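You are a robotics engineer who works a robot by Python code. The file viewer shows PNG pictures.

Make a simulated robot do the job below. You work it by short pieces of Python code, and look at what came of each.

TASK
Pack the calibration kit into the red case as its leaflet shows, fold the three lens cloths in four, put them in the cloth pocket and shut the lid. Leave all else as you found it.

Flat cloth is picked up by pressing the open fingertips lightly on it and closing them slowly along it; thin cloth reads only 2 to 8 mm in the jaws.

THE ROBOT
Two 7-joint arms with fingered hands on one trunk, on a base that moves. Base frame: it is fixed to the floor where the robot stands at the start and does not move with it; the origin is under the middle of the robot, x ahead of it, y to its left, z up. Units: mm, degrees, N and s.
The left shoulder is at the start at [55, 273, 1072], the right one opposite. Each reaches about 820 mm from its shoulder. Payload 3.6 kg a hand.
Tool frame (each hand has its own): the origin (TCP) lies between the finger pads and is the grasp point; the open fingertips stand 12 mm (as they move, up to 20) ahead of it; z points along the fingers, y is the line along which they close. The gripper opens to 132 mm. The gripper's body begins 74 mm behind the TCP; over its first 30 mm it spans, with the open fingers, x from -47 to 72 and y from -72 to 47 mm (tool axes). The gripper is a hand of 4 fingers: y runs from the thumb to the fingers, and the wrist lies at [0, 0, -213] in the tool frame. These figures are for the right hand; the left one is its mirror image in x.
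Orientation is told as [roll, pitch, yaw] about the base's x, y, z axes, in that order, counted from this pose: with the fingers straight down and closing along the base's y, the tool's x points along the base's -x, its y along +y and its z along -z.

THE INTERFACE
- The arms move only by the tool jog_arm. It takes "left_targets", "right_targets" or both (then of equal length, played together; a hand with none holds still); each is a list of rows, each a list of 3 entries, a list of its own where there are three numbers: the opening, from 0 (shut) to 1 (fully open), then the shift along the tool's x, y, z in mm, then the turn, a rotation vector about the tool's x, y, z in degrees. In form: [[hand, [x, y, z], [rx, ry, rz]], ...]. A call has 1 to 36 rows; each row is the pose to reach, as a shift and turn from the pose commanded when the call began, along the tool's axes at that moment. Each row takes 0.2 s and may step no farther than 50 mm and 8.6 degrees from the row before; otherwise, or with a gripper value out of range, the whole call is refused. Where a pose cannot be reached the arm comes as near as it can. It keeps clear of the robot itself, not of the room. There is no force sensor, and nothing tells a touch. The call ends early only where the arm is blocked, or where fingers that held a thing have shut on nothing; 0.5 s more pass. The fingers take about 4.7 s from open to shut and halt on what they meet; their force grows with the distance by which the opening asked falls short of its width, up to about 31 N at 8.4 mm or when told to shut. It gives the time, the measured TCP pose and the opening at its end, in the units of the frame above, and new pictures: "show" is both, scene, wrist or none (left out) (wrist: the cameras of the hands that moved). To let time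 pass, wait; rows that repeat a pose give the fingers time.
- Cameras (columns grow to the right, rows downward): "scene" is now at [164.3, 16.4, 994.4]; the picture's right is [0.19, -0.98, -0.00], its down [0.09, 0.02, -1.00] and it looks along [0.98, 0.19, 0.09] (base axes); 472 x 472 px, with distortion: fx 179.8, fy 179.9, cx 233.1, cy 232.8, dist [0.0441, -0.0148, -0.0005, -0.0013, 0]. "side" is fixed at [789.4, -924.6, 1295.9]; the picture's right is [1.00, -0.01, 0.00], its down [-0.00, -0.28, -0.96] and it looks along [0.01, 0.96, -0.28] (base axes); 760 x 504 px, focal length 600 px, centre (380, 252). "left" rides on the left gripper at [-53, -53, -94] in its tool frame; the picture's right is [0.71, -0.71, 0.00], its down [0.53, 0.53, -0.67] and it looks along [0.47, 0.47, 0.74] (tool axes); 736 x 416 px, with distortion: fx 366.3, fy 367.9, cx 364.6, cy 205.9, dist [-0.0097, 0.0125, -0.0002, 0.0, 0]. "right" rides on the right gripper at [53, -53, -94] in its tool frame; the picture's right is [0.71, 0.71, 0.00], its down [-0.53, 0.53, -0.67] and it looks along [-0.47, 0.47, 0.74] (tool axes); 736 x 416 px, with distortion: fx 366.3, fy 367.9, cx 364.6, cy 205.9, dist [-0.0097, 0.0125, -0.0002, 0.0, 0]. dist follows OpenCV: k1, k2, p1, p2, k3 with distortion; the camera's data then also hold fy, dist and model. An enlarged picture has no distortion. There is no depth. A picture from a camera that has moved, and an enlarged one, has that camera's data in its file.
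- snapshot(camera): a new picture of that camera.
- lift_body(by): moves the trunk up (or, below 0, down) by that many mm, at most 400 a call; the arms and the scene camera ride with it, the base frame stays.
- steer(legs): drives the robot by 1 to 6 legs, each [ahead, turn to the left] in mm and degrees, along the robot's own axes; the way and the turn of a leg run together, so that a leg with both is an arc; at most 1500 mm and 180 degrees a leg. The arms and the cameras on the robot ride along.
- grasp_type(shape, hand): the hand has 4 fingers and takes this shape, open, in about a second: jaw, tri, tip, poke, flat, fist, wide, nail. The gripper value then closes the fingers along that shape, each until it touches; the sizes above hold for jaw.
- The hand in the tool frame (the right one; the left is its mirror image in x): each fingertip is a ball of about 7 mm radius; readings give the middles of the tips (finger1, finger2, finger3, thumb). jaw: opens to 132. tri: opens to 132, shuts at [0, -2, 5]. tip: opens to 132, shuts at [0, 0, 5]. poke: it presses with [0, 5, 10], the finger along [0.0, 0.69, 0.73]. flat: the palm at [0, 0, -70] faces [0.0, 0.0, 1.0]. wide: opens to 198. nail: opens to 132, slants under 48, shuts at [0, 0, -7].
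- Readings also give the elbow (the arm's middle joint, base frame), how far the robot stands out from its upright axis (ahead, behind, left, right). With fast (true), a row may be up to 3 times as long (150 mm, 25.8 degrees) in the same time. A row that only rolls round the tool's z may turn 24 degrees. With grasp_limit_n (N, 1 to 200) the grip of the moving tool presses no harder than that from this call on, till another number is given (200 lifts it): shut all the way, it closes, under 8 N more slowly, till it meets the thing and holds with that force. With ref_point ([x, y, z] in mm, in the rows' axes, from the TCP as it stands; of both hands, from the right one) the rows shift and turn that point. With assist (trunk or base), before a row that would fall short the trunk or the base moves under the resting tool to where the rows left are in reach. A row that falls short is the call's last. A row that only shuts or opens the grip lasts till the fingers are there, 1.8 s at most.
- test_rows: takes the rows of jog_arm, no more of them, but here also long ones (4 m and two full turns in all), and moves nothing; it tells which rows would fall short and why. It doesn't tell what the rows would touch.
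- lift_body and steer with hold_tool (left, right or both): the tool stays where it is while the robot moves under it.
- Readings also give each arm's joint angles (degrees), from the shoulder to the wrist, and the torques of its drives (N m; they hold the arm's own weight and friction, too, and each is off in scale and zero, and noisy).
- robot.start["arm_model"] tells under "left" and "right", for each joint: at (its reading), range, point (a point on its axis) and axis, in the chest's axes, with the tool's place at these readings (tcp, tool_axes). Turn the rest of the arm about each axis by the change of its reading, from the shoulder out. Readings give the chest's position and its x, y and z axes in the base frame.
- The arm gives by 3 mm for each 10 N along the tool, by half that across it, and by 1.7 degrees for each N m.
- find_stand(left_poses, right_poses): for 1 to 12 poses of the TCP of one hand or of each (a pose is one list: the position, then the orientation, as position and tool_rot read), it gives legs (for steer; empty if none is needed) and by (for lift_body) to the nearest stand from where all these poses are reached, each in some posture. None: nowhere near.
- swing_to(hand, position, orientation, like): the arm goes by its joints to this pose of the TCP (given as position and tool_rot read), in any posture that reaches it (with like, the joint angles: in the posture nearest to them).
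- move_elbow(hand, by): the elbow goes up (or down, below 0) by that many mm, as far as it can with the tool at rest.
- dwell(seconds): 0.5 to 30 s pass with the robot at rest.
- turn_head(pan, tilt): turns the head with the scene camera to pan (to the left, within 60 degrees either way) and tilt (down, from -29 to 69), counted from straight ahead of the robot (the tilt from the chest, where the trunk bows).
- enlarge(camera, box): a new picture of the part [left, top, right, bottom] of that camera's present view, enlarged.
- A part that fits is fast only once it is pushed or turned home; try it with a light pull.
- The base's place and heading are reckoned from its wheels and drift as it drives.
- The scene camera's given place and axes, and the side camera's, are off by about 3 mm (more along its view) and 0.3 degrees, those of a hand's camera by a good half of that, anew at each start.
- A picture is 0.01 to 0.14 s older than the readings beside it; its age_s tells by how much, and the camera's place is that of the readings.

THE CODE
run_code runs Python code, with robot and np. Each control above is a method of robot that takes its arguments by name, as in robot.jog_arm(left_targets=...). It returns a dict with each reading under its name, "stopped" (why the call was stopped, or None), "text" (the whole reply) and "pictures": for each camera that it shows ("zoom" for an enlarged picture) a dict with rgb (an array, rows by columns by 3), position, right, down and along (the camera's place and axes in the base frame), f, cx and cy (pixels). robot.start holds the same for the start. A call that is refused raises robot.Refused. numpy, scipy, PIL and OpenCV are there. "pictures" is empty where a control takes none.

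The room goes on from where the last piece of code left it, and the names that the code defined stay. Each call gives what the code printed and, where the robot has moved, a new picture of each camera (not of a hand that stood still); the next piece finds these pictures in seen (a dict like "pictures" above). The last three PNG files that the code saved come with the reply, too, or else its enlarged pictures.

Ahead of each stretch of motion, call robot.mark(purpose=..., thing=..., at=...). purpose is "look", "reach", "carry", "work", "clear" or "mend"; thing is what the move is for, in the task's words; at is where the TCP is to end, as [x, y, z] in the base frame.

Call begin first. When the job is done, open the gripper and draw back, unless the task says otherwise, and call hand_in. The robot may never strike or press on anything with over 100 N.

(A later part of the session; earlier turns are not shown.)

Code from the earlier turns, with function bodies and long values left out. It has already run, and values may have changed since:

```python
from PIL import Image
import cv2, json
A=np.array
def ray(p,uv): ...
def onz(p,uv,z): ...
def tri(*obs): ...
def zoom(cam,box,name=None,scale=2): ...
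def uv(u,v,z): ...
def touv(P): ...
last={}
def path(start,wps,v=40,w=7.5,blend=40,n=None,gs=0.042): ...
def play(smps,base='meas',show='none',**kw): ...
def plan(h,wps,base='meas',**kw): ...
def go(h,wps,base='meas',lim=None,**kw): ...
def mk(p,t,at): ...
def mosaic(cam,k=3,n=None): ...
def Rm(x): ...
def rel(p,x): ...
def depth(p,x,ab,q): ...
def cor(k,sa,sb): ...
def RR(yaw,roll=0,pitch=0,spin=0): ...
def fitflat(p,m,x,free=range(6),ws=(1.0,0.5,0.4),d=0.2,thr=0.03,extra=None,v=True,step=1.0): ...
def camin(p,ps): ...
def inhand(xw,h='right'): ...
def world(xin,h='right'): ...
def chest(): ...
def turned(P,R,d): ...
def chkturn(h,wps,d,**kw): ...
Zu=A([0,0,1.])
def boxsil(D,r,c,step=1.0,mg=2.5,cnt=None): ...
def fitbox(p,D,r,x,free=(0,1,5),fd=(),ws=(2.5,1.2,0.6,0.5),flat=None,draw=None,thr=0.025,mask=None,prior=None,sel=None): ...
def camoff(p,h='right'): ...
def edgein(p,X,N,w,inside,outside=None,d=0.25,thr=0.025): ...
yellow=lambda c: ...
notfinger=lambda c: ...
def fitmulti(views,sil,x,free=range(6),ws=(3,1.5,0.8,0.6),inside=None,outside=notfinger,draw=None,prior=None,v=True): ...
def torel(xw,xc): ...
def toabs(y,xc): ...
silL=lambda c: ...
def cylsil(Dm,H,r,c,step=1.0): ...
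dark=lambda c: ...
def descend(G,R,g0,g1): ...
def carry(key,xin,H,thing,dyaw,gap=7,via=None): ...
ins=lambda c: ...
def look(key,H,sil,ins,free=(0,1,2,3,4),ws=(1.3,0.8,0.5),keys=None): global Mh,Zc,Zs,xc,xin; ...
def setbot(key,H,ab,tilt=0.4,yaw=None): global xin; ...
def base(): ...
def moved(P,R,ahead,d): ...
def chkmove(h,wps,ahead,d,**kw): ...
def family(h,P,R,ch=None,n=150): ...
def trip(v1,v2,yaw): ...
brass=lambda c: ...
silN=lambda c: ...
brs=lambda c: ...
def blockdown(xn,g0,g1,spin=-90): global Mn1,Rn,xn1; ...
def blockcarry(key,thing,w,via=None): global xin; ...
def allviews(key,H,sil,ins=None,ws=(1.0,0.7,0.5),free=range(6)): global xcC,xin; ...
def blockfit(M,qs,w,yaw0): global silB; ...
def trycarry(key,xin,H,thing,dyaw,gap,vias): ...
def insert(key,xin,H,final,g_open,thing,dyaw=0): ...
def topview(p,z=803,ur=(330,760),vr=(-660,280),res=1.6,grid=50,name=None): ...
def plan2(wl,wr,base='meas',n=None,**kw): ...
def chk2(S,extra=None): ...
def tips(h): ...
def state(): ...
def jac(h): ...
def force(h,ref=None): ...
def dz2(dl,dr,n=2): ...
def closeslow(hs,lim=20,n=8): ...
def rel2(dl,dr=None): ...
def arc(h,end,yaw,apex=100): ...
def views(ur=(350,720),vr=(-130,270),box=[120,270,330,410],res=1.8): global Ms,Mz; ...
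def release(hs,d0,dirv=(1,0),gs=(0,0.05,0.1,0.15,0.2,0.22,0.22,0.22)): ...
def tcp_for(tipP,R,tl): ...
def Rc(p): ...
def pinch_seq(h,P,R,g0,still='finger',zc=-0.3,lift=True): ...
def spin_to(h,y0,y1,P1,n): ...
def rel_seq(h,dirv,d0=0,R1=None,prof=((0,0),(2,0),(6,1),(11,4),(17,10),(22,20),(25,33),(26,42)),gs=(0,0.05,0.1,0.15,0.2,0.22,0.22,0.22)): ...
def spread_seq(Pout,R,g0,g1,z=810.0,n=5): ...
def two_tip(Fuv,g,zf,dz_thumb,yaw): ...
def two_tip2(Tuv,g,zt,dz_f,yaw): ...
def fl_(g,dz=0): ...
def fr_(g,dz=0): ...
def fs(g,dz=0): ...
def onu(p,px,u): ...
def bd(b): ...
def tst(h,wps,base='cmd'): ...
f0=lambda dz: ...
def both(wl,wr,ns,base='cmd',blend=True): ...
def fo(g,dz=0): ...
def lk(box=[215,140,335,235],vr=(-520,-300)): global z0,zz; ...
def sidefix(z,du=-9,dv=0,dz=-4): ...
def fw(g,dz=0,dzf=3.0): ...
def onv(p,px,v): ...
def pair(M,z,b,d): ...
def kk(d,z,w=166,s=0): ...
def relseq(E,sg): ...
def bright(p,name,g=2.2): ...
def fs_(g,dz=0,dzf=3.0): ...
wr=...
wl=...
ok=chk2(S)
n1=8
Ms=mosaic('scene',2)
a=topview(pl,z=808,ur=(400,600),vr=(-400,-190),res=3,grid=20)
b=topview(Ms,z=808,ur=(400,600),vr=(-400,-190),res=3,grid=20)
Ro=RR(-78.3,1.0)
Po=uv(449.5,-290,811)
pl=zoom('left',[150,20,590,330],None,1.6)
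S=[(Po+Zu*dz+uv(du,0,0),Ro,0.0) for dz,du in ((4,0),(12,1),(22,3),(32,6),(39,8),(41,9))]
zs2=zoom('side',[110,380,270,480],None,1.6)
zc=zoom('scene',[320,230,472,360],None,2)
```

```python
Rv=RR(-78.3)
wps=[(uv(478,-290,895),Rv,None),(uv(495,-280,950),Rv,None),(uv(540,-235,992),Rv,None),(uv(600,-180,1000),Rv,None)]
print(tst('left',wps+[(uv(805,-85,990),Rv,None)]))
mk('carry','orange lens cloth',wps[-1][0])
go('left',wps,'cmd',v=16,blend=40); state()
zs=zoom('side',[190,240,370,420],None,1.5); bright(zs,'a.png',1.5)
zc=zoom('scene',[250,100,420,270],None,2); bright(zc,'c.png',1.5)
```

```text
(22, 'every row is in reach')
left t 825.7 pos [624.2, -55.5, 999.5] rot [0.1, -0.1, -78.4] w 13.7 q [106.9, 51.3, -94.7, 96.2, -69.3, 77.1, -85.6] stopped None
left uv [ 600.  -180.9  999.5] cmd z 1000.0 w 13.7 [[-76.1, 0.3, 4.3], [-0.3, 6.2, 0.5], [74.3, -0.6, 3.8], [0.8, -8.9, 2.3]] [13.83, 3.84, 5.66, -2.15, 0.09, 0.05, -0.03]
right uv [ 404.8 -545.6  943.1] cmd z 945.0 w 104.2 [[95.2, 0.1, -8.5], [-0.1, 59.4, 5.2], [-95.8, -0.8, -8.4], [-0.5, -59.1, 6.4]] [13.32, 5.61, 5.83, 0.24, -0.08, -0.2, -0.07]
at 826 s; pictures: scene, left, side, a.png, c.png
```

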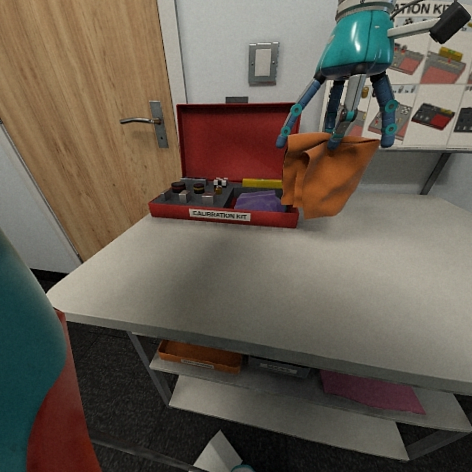

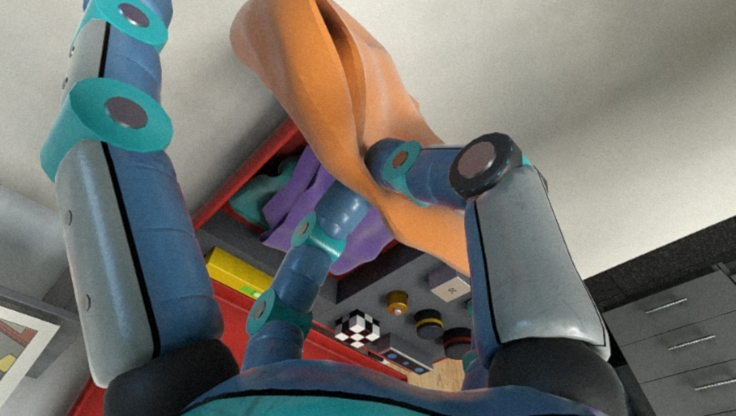

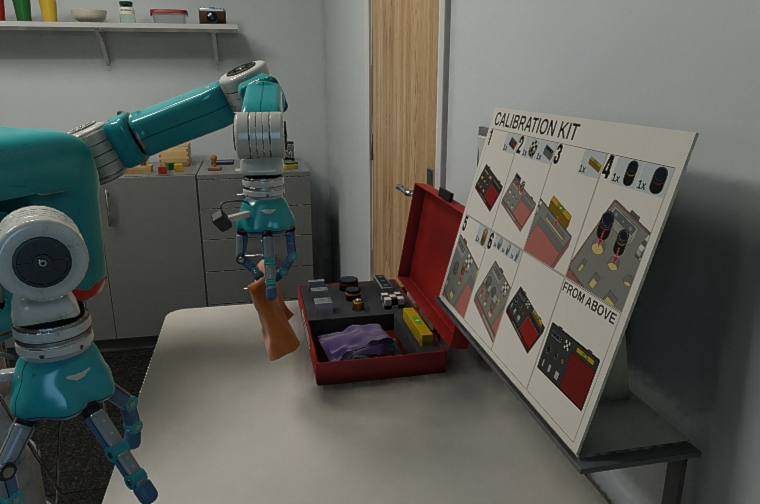

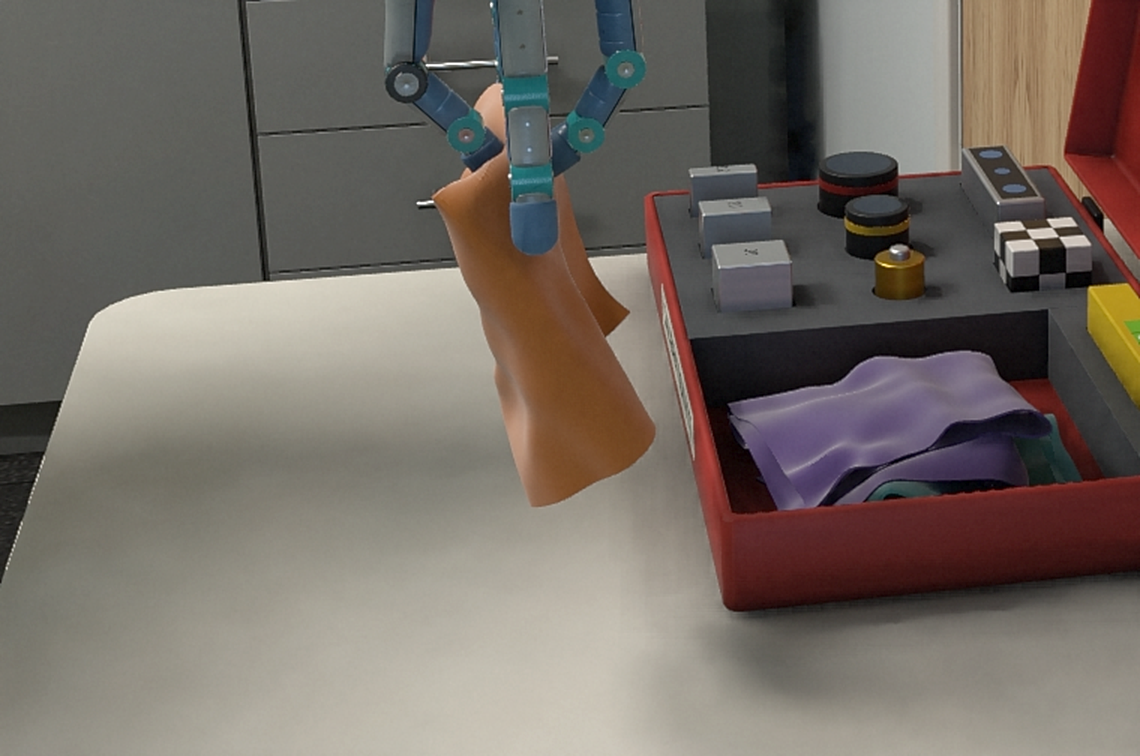

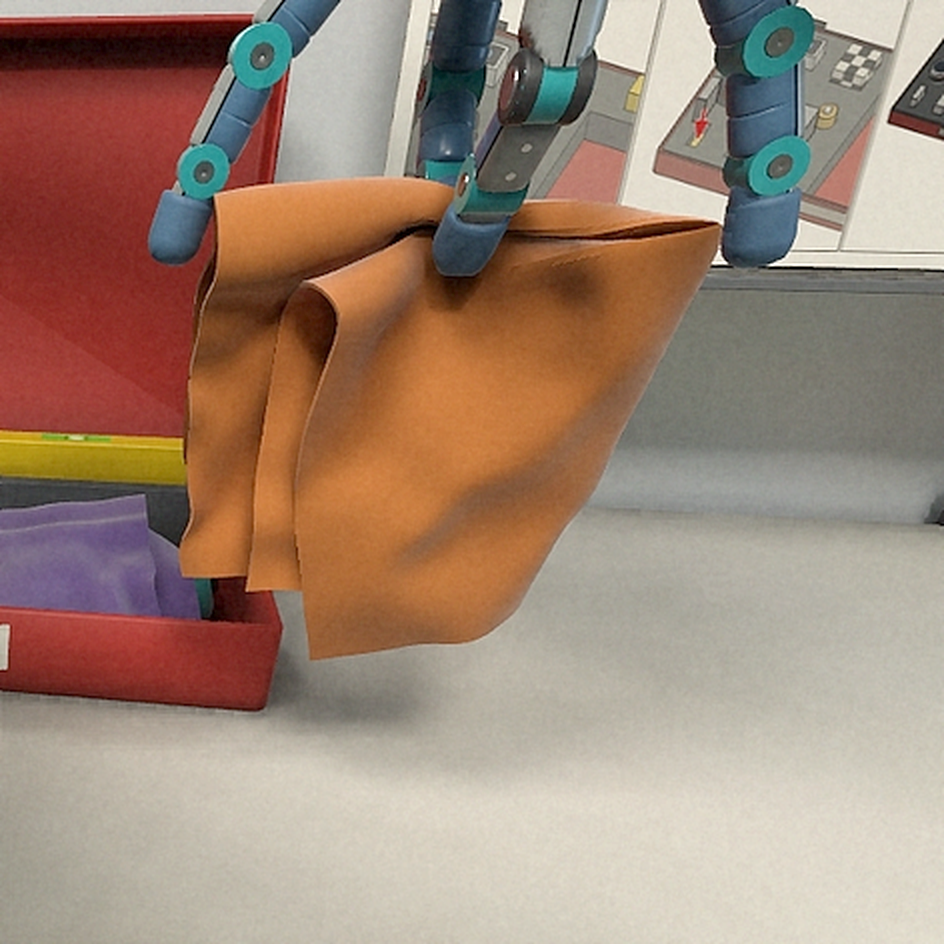

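```python
yo=-78.3
w1=[(uv(700,-120,1008),Rv,None),(uv(790,-88,1004),Rv,None),(uv(810,-86,990),Rv,None)]
w2=[(uv(810,-86,976),RR(yo,1),None),(uv(785,-86,950),RR(yo,5),None),(uv(746,-86,912),RR(yo,12),None),(uv(721,-86,886),RR(yo,18),None),(uv(708,-86,872),RR(yo,22),None)]
print(tst('left',w1+w2))
S=plan('left',w1,'cmd',v=20,blend=40); S+=path(S[-1],w2,v=14,blend=20)
mk('carry','orange lens cloth',w2[-1][0])
play({'left':S},'cmd'); state()
zs=zoom('side',[280,260,460,400],None,1.5); bright(zs,'a.png',1.5)
zc=zoom('scene',[205,140,325,240],None,2); bright(zc,'b.png',1.6)
pl=mosaic('left',2); bright(pl,'c.png',1.3)
```

```text
(18, 'every row is in reach')
left t 831.8 pos [710.5, 58.7, 870.8] rot [21.9, 0.2, -78.3] w 13.4 q [96.4, 59.8, -109.5, 106.0, -107.4, 61.9, -74.5] stopped None
left uv [707.6 -86.6 870.8] cmd z 872.0 w 13.4 [[-76.1, 0.3, 4.3], [-0.3, 6.2, 0.5], [74.3, -0.6, 3.8], [0.8, -8.9, 2.3]] [13.75, 3.26, 5.2, -1.43, -0.17, 0.13, -0.01]
right uv [ 404.7 -545.8  943. ] cmd z 945.0 w 104.2 [[95.2, 0.1, -8.5], [-0.1, 59.4, 5.2], [-95.8, -0.8, -8.4], [-0.5, -59.1, 6.4]] [13.15, 5.06, 5.7, 0.14, -0.02, -0.17, -0.08]
at 832 s; pictures: scene, left, side, a.png, b.png, c.png
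```

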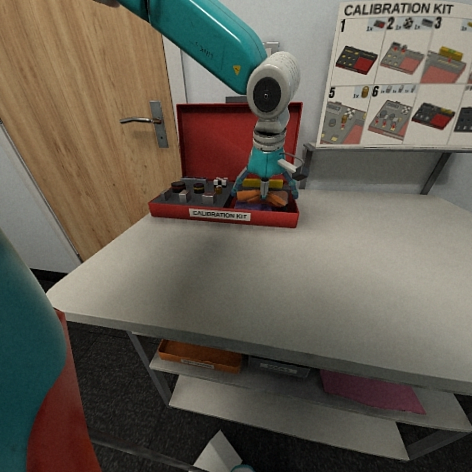

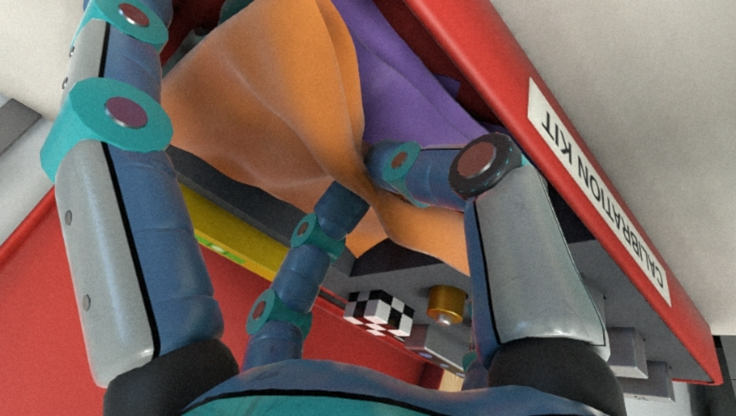

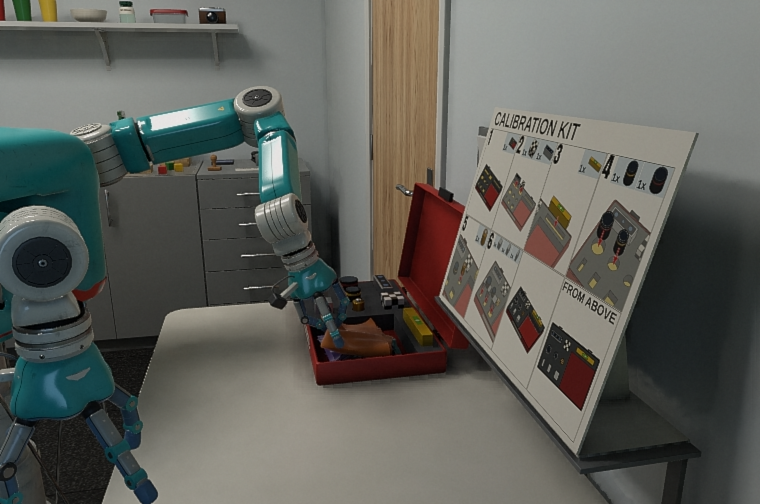

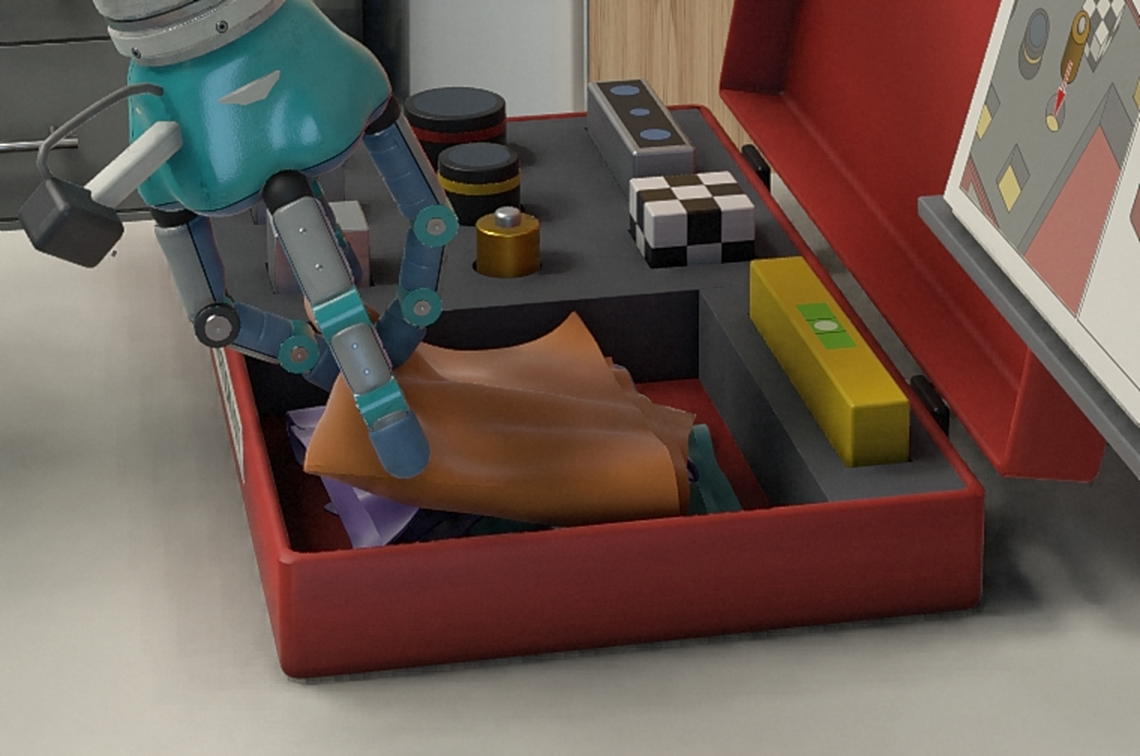

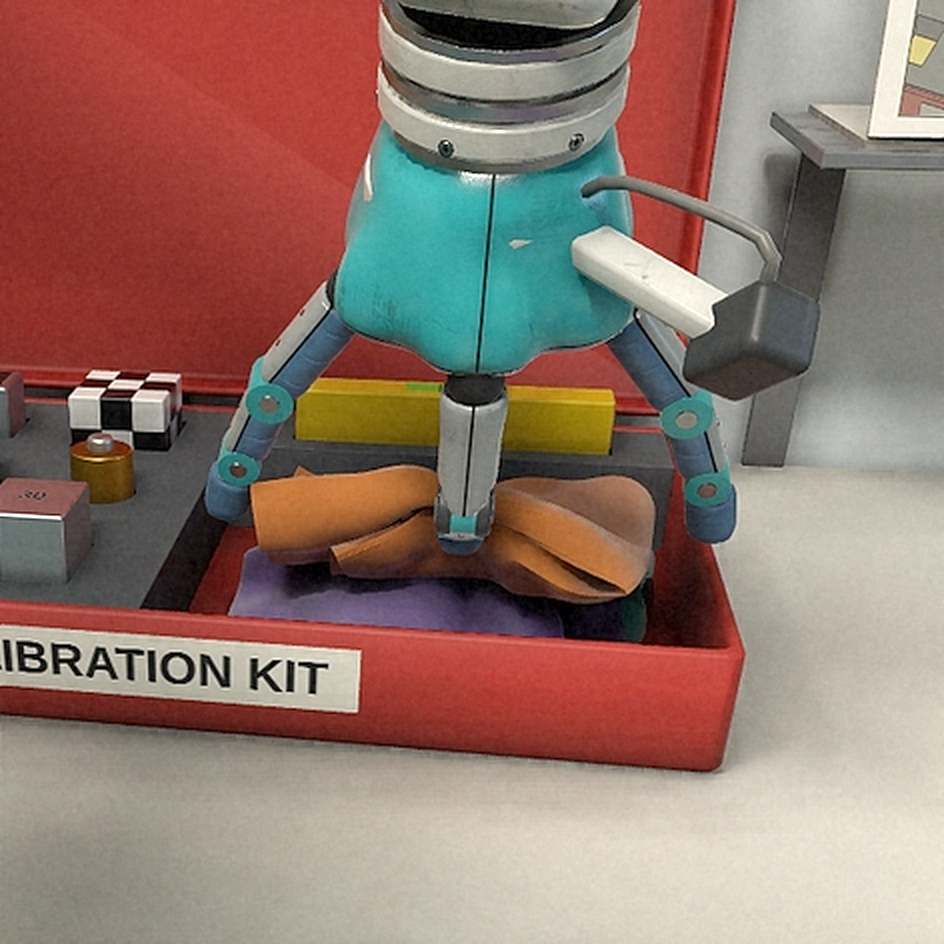

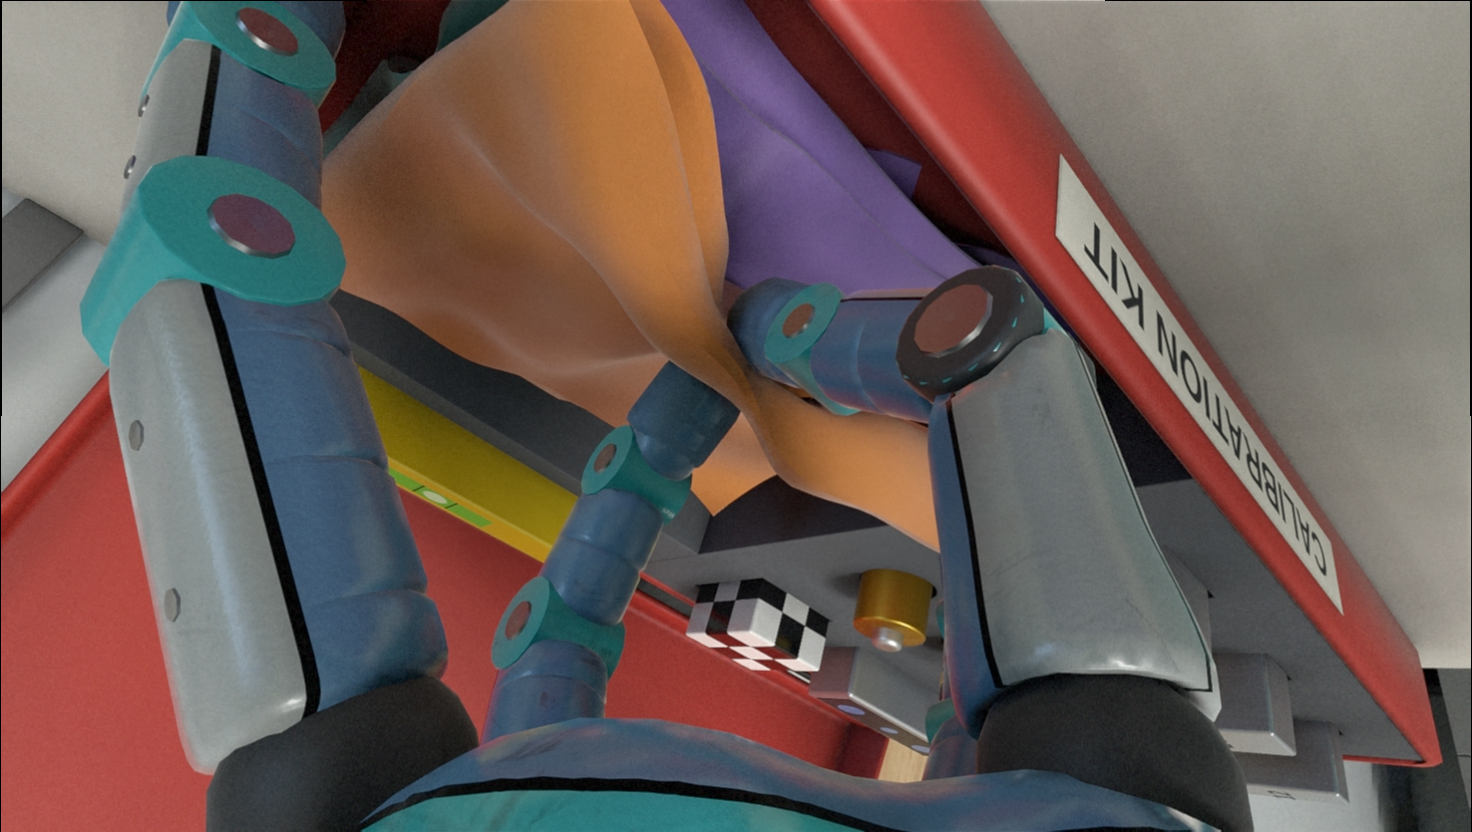

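```python
for nm,a,b in [('near-right corner',(630,593),(305,469)),('far-left top corner',(299,467),(574,312)),('far-right top',(630,478),(668,450)),('rim NR',(741,655),(287,557))]:
    X,e_=tri((zc,a),(zs,b)); print(nm,touv(X).round(1),np.round(e_,1))
```

```text
near-right corner [ 680.5 -142.3  859.7] [4.1 4.1]
far-left top corner [788.4 -30.3 857.3] [4.4 4.4]
far-right top [ 794.2 -151.6  858.2] [5.1 5.1]
rim NR [ 670.5 -175.4  846.6] [4.3 4.3]
at 832 s; pictures: none, as the robot has not moved
```

```python
R22=RR(yo,22)
S=[(uv(712,-85,869),R22,0),(uv(717,-84,866),R22,0),(uv(717,-84,866),R22,0.05),(uv(716,-84,866),R22,0.10),(uv(714,-84,867),R22,0.15),(uv(711,-84,869),R22,0.2),(uv(706,-84,873),RR(yo,21),0.24),(uv(700,-84,880),RR(yo,18),0.26),(uv(696,-84,892),RR(yo,14),0.26),(uv(698,-86,908),RR(yo,9),0.26),(uv(712,-92,924),RR(yo,4),0.26),(uv(728,-98,932),RR(yo,0),0.26)]
mk('clear','orange lens cloth',S[-1][0])
play({'left':S},'cmd'); state()
zs=zoom('side',[290,290,450,400],None,1.5); bright(zs,'a.png',1.5)
zc=zoom('scene',[215,165,315,240],None,2); bright(zc,'b.png',1.6)
pl=mosaic('left',2); bright(pl,'c.png',1.3)
```

```text
left t 834.9 pos [732.4, 50.7, 930.8] rot [-0.1, 0.2, -78.4] w 33.3 q [96.3, 58.9, -99.7, 82.6, -72.3, 73.0, -109.1] stopped None
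left uv [727.5 -98.9 930.8] cmd z 932.0 w 33.3 [[-95.6, 0.1, -9.0], [-0.2, 23.3, 5.6], [96.3, -0.4, -9.7], [0.1, -23.3, 4.7]] [15.17, 4.46, 5.14, -1.57, -0.07, -0.05, 0.05]
right uv [ 404.7 -545.5  943. ] cmd z 945.0 w 104.2 [[95.2, 0.1, -8.5], [-0.1, 59.4, 5.2], [-95.8, -0.8, -8.4], [-0.5, -59.1, 6.4]] [13.47, 5.59, 5.78, 0.17, -0.05, -0.2, -0.08]
at 835 s; pictures: scene, left, side, a.png, b.png, c.png
```

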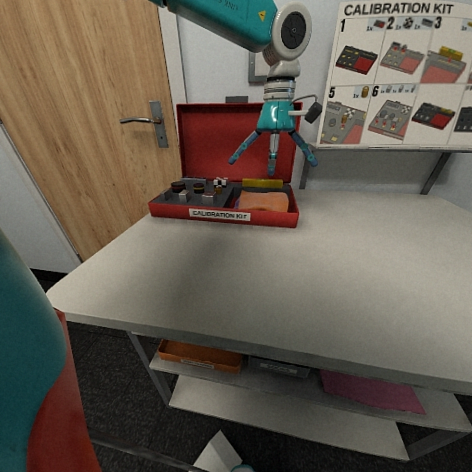

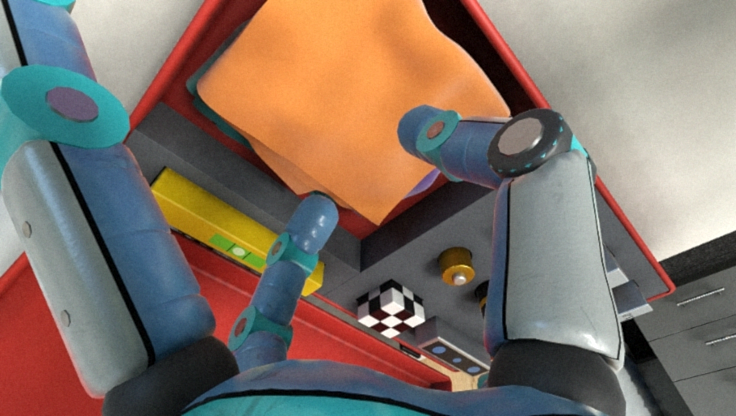

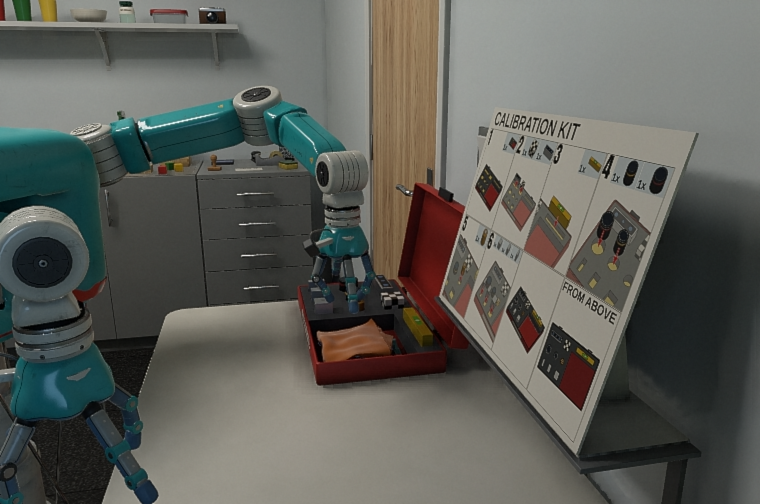

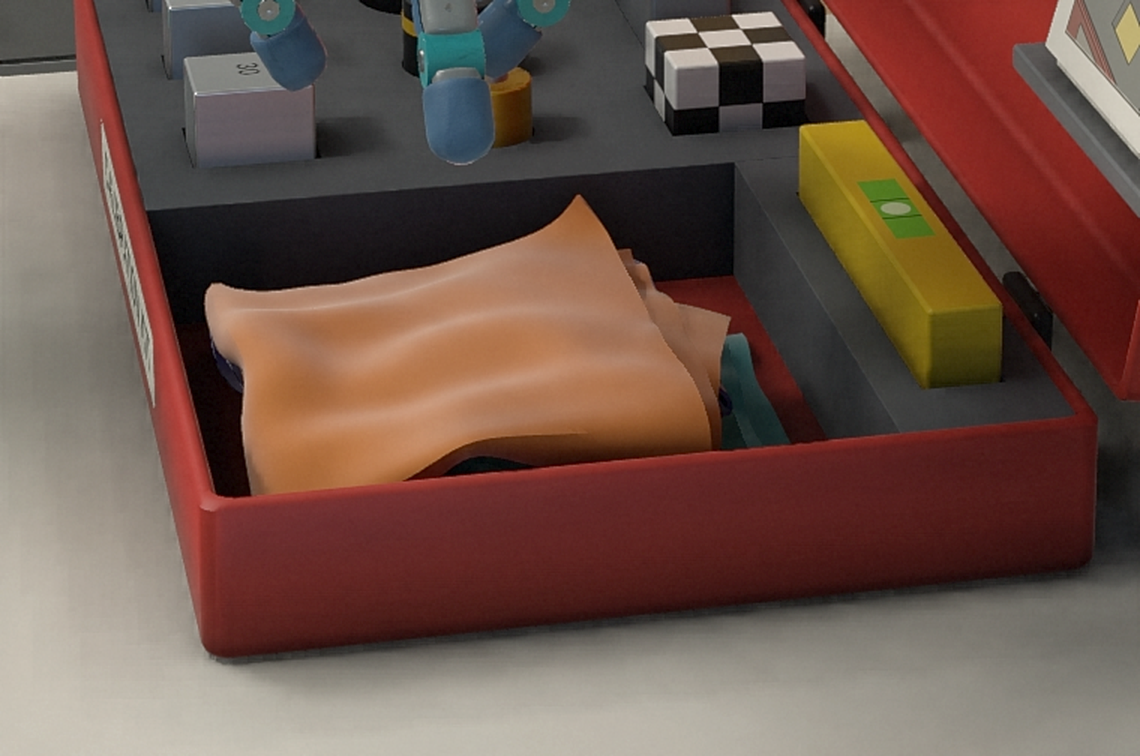

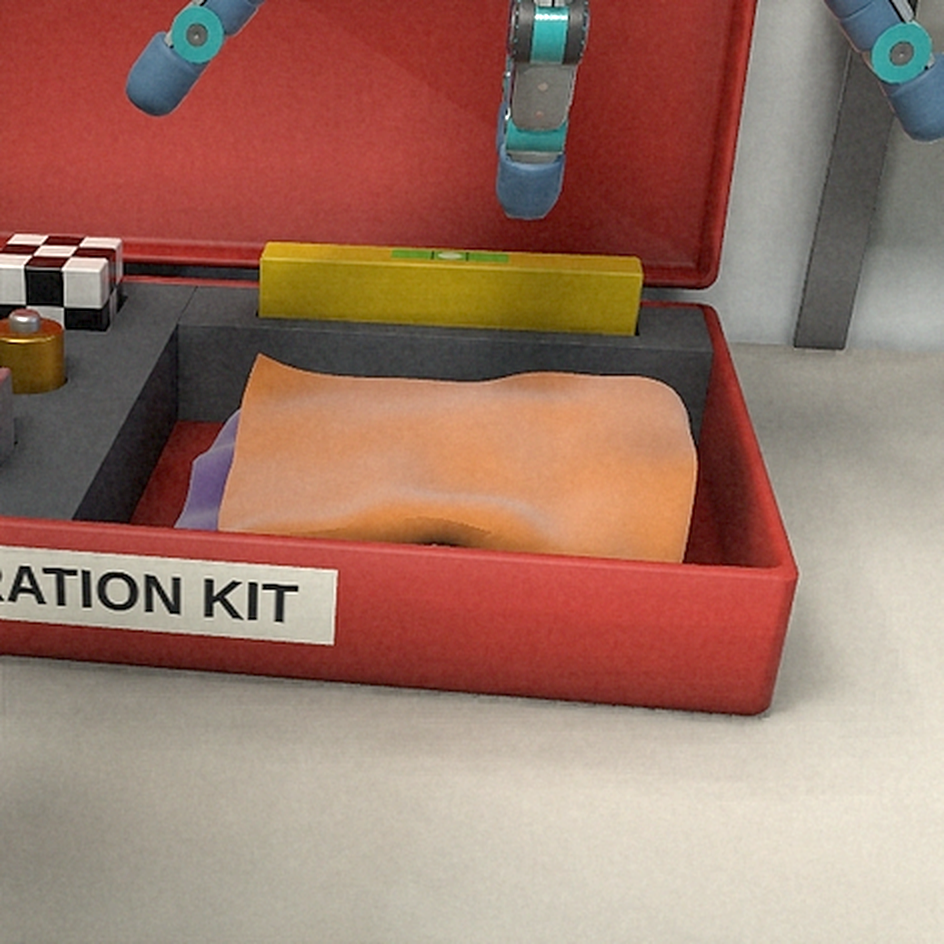

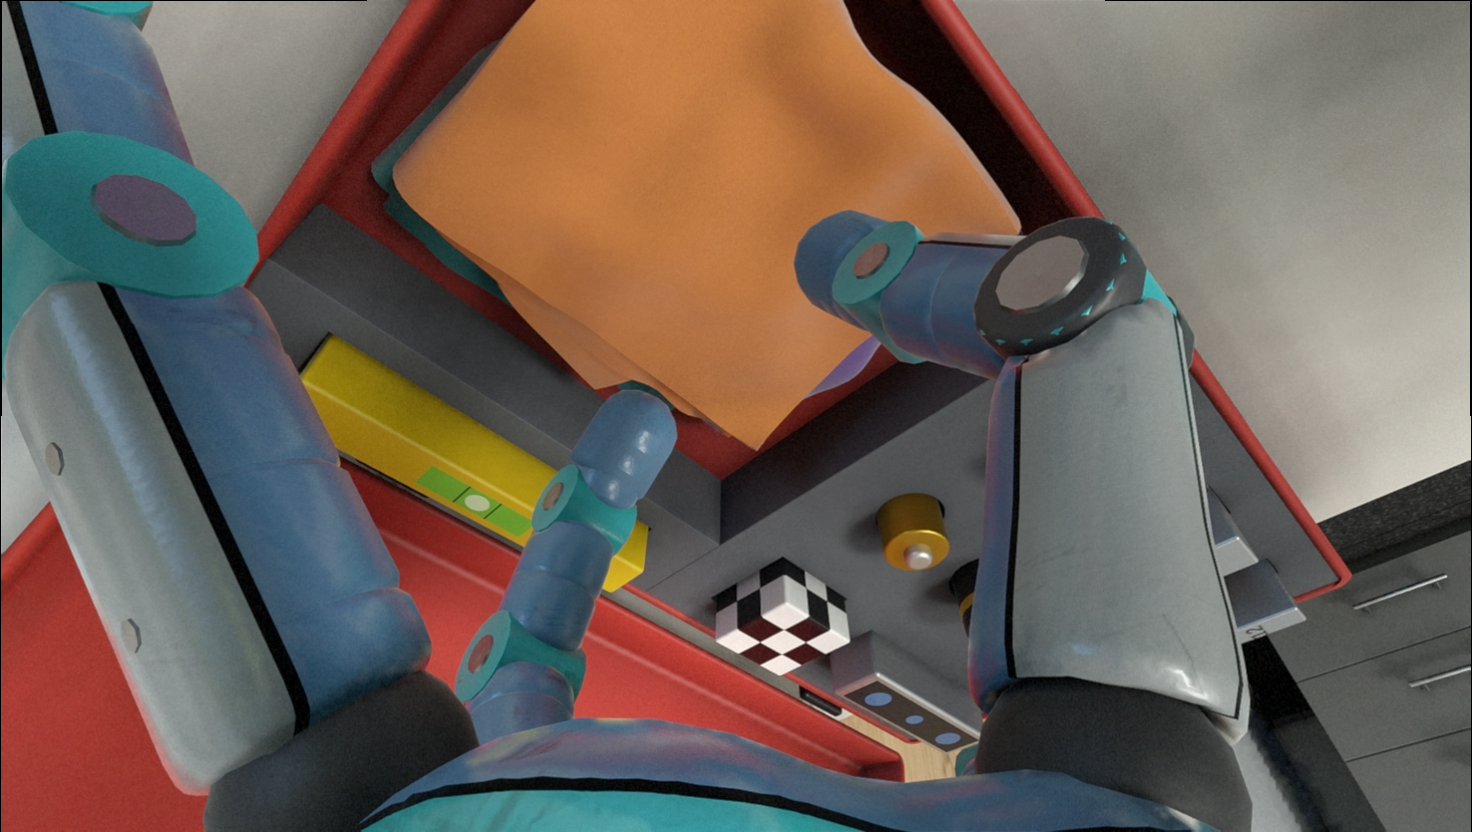

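```python
zs=zoom('side',[390,170,490,250],None,1.5); bright(zs,'a.png',1.5)
zc=zoom('scene',[165,30,315,130],None,2); bright(zc,'b.png',1.3)
z3=zoom('side',[500,300,620,430],None,1.2); z4=zoom('side',[285,265,460,390],None,1.2)
Image.fromarray(np.clip(np.vstack([z3['rgb'],z4['rgb']])*1.6,0,255).astype(np.uint8)).save('c.png')
```

```text
at 835 s; pictures: a.png, b.png, c.png
```

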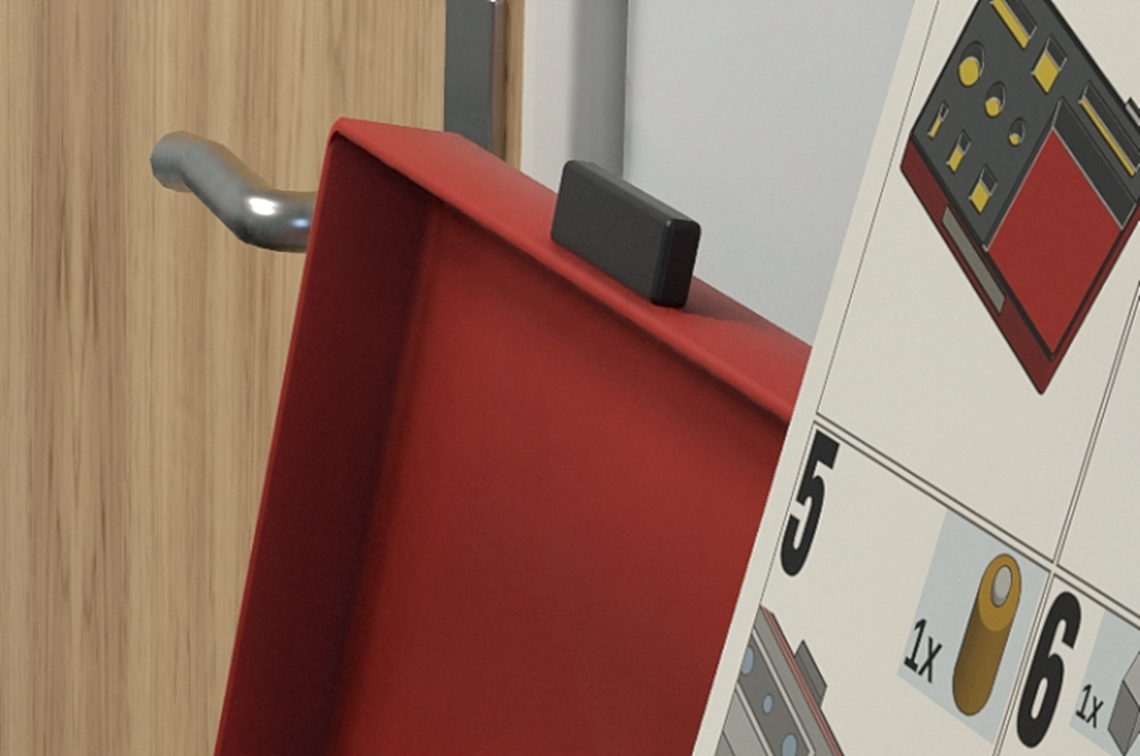

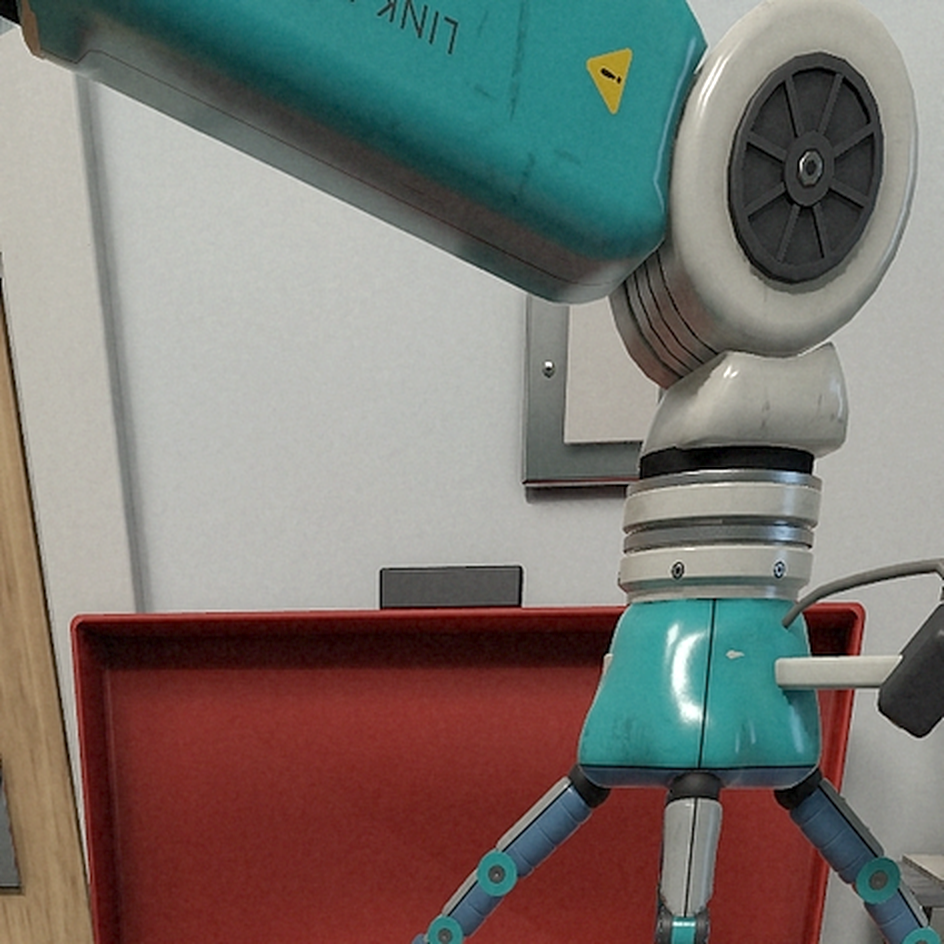

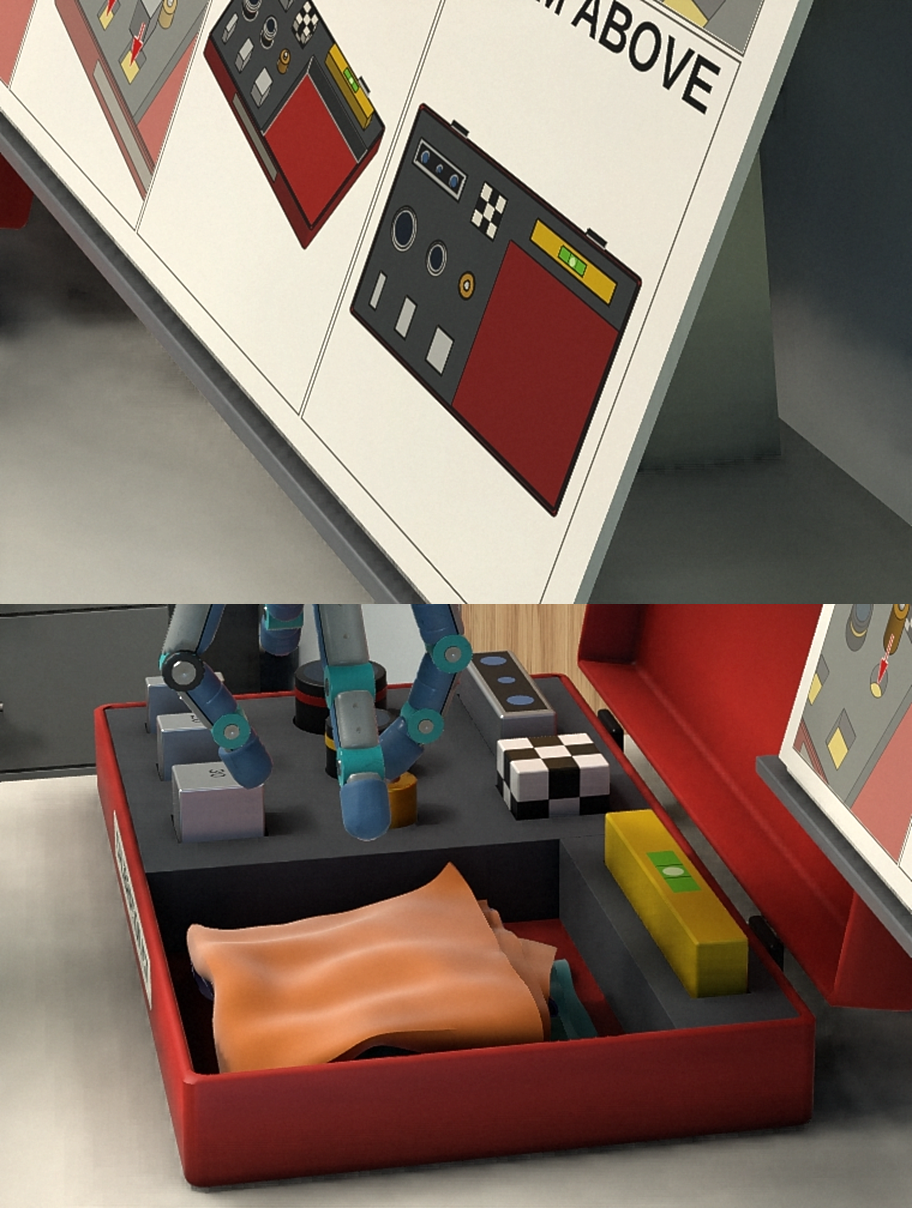

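```python
for nm,a,b in [('tab top-left front',(381,569),(567,164)),('tab top-right front',(521,567),(676,223)),('lid rim top-left',(74,617),(338,122))]:
    X,e_=tri((zc,a),(zs,b)); print(nm,touv(X).round(1),np.round(e_,1))
for nm,b,v in [('tab right top back',(698,224),-17),('tab right base front',(660,305),-17),('tab right base back',(686,304),-17),('tab right top front',(676,223),-17),('lid back left',(455,135),210),('lid front left',(338,122),210),('lid lower',(217,750),210)]:
    print(nm,onv(zs,b,v).round(1))
zh=zoom('side',[400,270,480,370],None,1.5); bright(zh,'a.png',1.8)
print('wall',touv(onz(zoom('scene',[290,150,340,200],None,1),(236,387),802)).round(0))
zw=zoom('scene',[280,130,380,230],None,2); bright(zw,'b.png',1.3)
```

```text
tab top-left front [ 943.7   46.  1087.8] [4.2 4.2]
tab top-right front [ 944.7  -21.5 1087.7] [4.2 4.2]
lid rim top-left [ 938.2  202.9 1070.5] [4.7 4.7]
tab right top back [ 950.   -17.  1090.6]
tab right base front [ 942.7  -17.  1074.8]
tab right base back [ 948.1  -17.  1074.7]
tab right top front [ 945.4  -17.  1091. ]
lid back left [ 967.9  210.  1069.9]
lid front left [ 939.2  210.  1074. ]
lid lower [911.6 210.  922.3]
wall [ 962. -282.  802.]
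at 835 s; pictures: a.png, b.png
```

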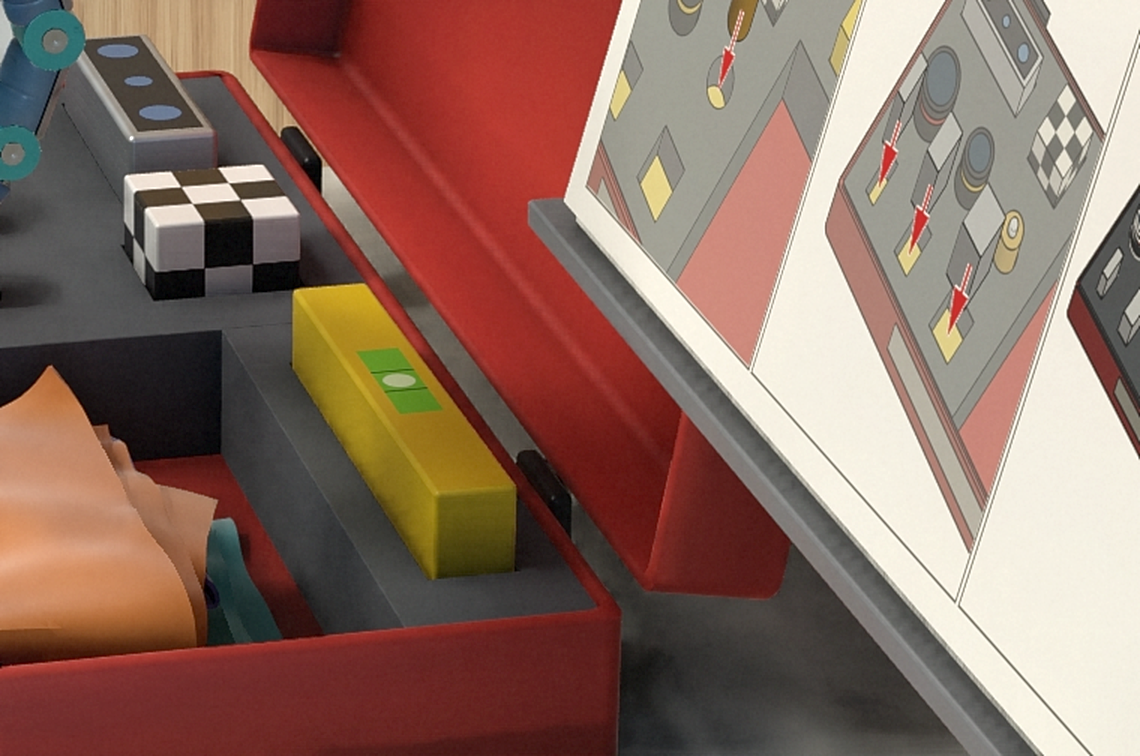

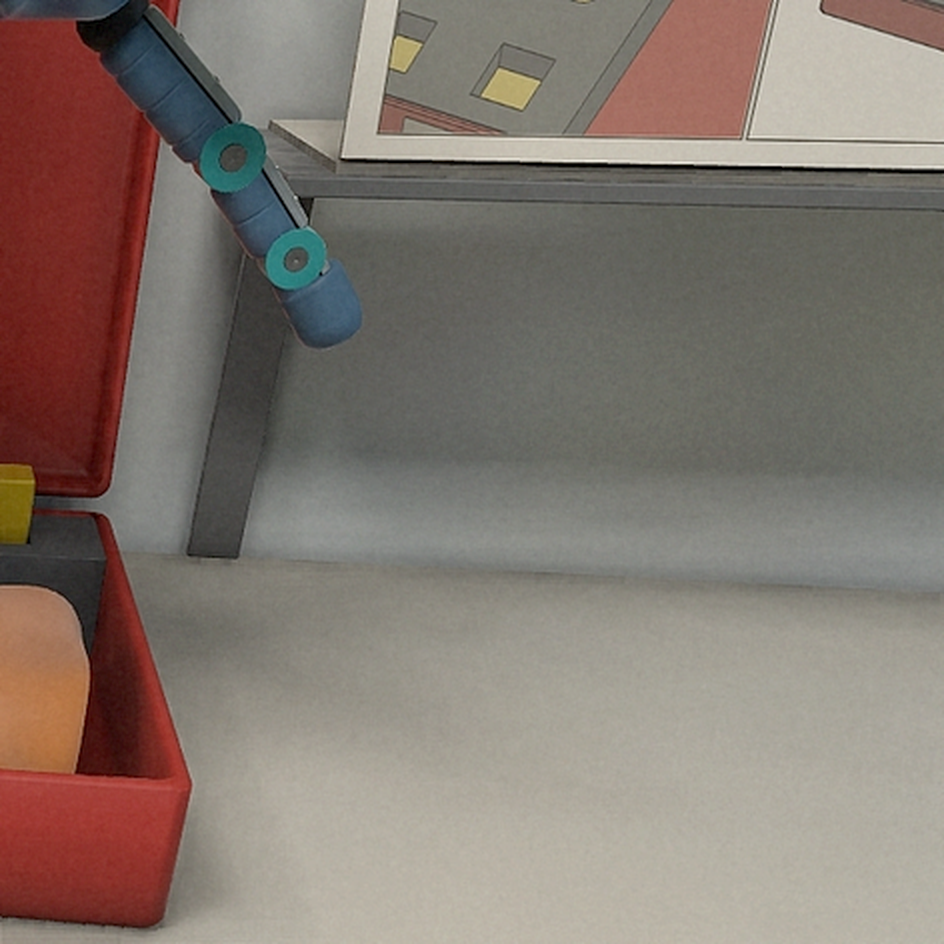

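```python
print('table far edge',touv(onz(zw,(500,570),802)).round(0),touv(onz(zw,(140,553),802)).round(0))
for nm,b,v in [('lid rim low right',(648,588),-175),('lid back low right',(778,595),-175),('case rim far right',(620,608),-175),('hinge R near end',(562,497),-110),('lid rim low left',(252,53),205),('case rim far left',(232,73),205)]:
    print(nm,onv(zh,b,v).round(1))
X,e_=tri((zw,(105,493)),(zh,(648,588))); print(touv(X).round(1),np.round(e_,1))
X,e_=tri((zw,(106,515)),(zh,(620,608))); print(touv(X).round(1),np.round(e_,1))
print(robot.start.get('text','')[:0]); 
import re
print(last['text'][-1500:])
```

```text
table far edge [ 978. -348.  802.] [ 977. -210.  802.]
lid rim low right [ 898.8 -175.   855.8]
lid back low right [ 929.9 -175.   851. ]
case rim far right [ 892.3 -175.   851.5]
hinge R near end [ 899.2 -110.   849.6]
lid rim low left [899.9 205.  858.4]
case rim far left [893.7 205.  852.4]
[ 896.6 -178.8  853. ] [4.4 4.4]
[ 889.9 -179.1  848. ] [5.2 5.2]

Traceback (most recent call last):
  File "code292", line 8, in <module>
    print(last['text'][-1500:])
          ~~~~^^^^^^^^
KeyError: 'text'
at 835 s; pictures: none, as the robot has not moved
```

```python
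def hray(p,px):
    d=ray(p,px); d=d[1] if isinstance(d,tuple) else d
    return touv(p['position'])[:2],touv(d)[:2]
for a,b in [((133,600),(625,100)),((120,440),(572,100))]:
    o1,d1=hray(zc,a); o2,d2=hray(zs,b); t=np.linalg.solve(np.c_[d1,-d2],o2-o1); print((o1+t[0]*d1).round(0))
for px in [(524,483),(524,500)]: print(touv(onu(zc,px,1010)).round(0) if True else 0)
Hh=A([897.,843]); vT=16
def lidpt(th,r,n): t=np.radians(th); return Hh+r*A([-np.cos(t),np.sin(t)])+n*A([np.sin(t),np.cos(t)])
def hook(th,ph,g,r=238,n=17.0):
    F=lidpt(th,r,n); R=RR(-78.3,ph); s=14+132*g
    return (uv(F[0],vT,F[1])-R@A([0,s/2,5]),R,float(g))
W=[hook(100.4,24,0.22,r=262,n=21),hook(100.4,24,0.22,n=21),hook(90,20,0.18),hook(75,20,0.14),hook(55,35,0.14),hook(30,52,0.14),hook(2,62,0.14)]
for w in W: print(touv(w[0]).round(0))
print(tst('left',[(uv(790,-30,1040),RR(-78.3,12),0.24),(uv(860,10,1095),RR(-78.3,22),0.22)]+W))
```

```text
[1005.  195.]
[989. 186.]
[ 986. -221. 1123.]
[ 986. -221. 1116.]
[ 943.   16. 1093.]
[ 939.   16. 1069.]
[ 895.   16. 1079.]
[ 835.   16. 1076.]
[ 758.   16. 1042.]
[685.  16. 967.]
[648.  16. 856.]
(33, 'every row is in reach')
at 835 s; pictures: scene, side
```

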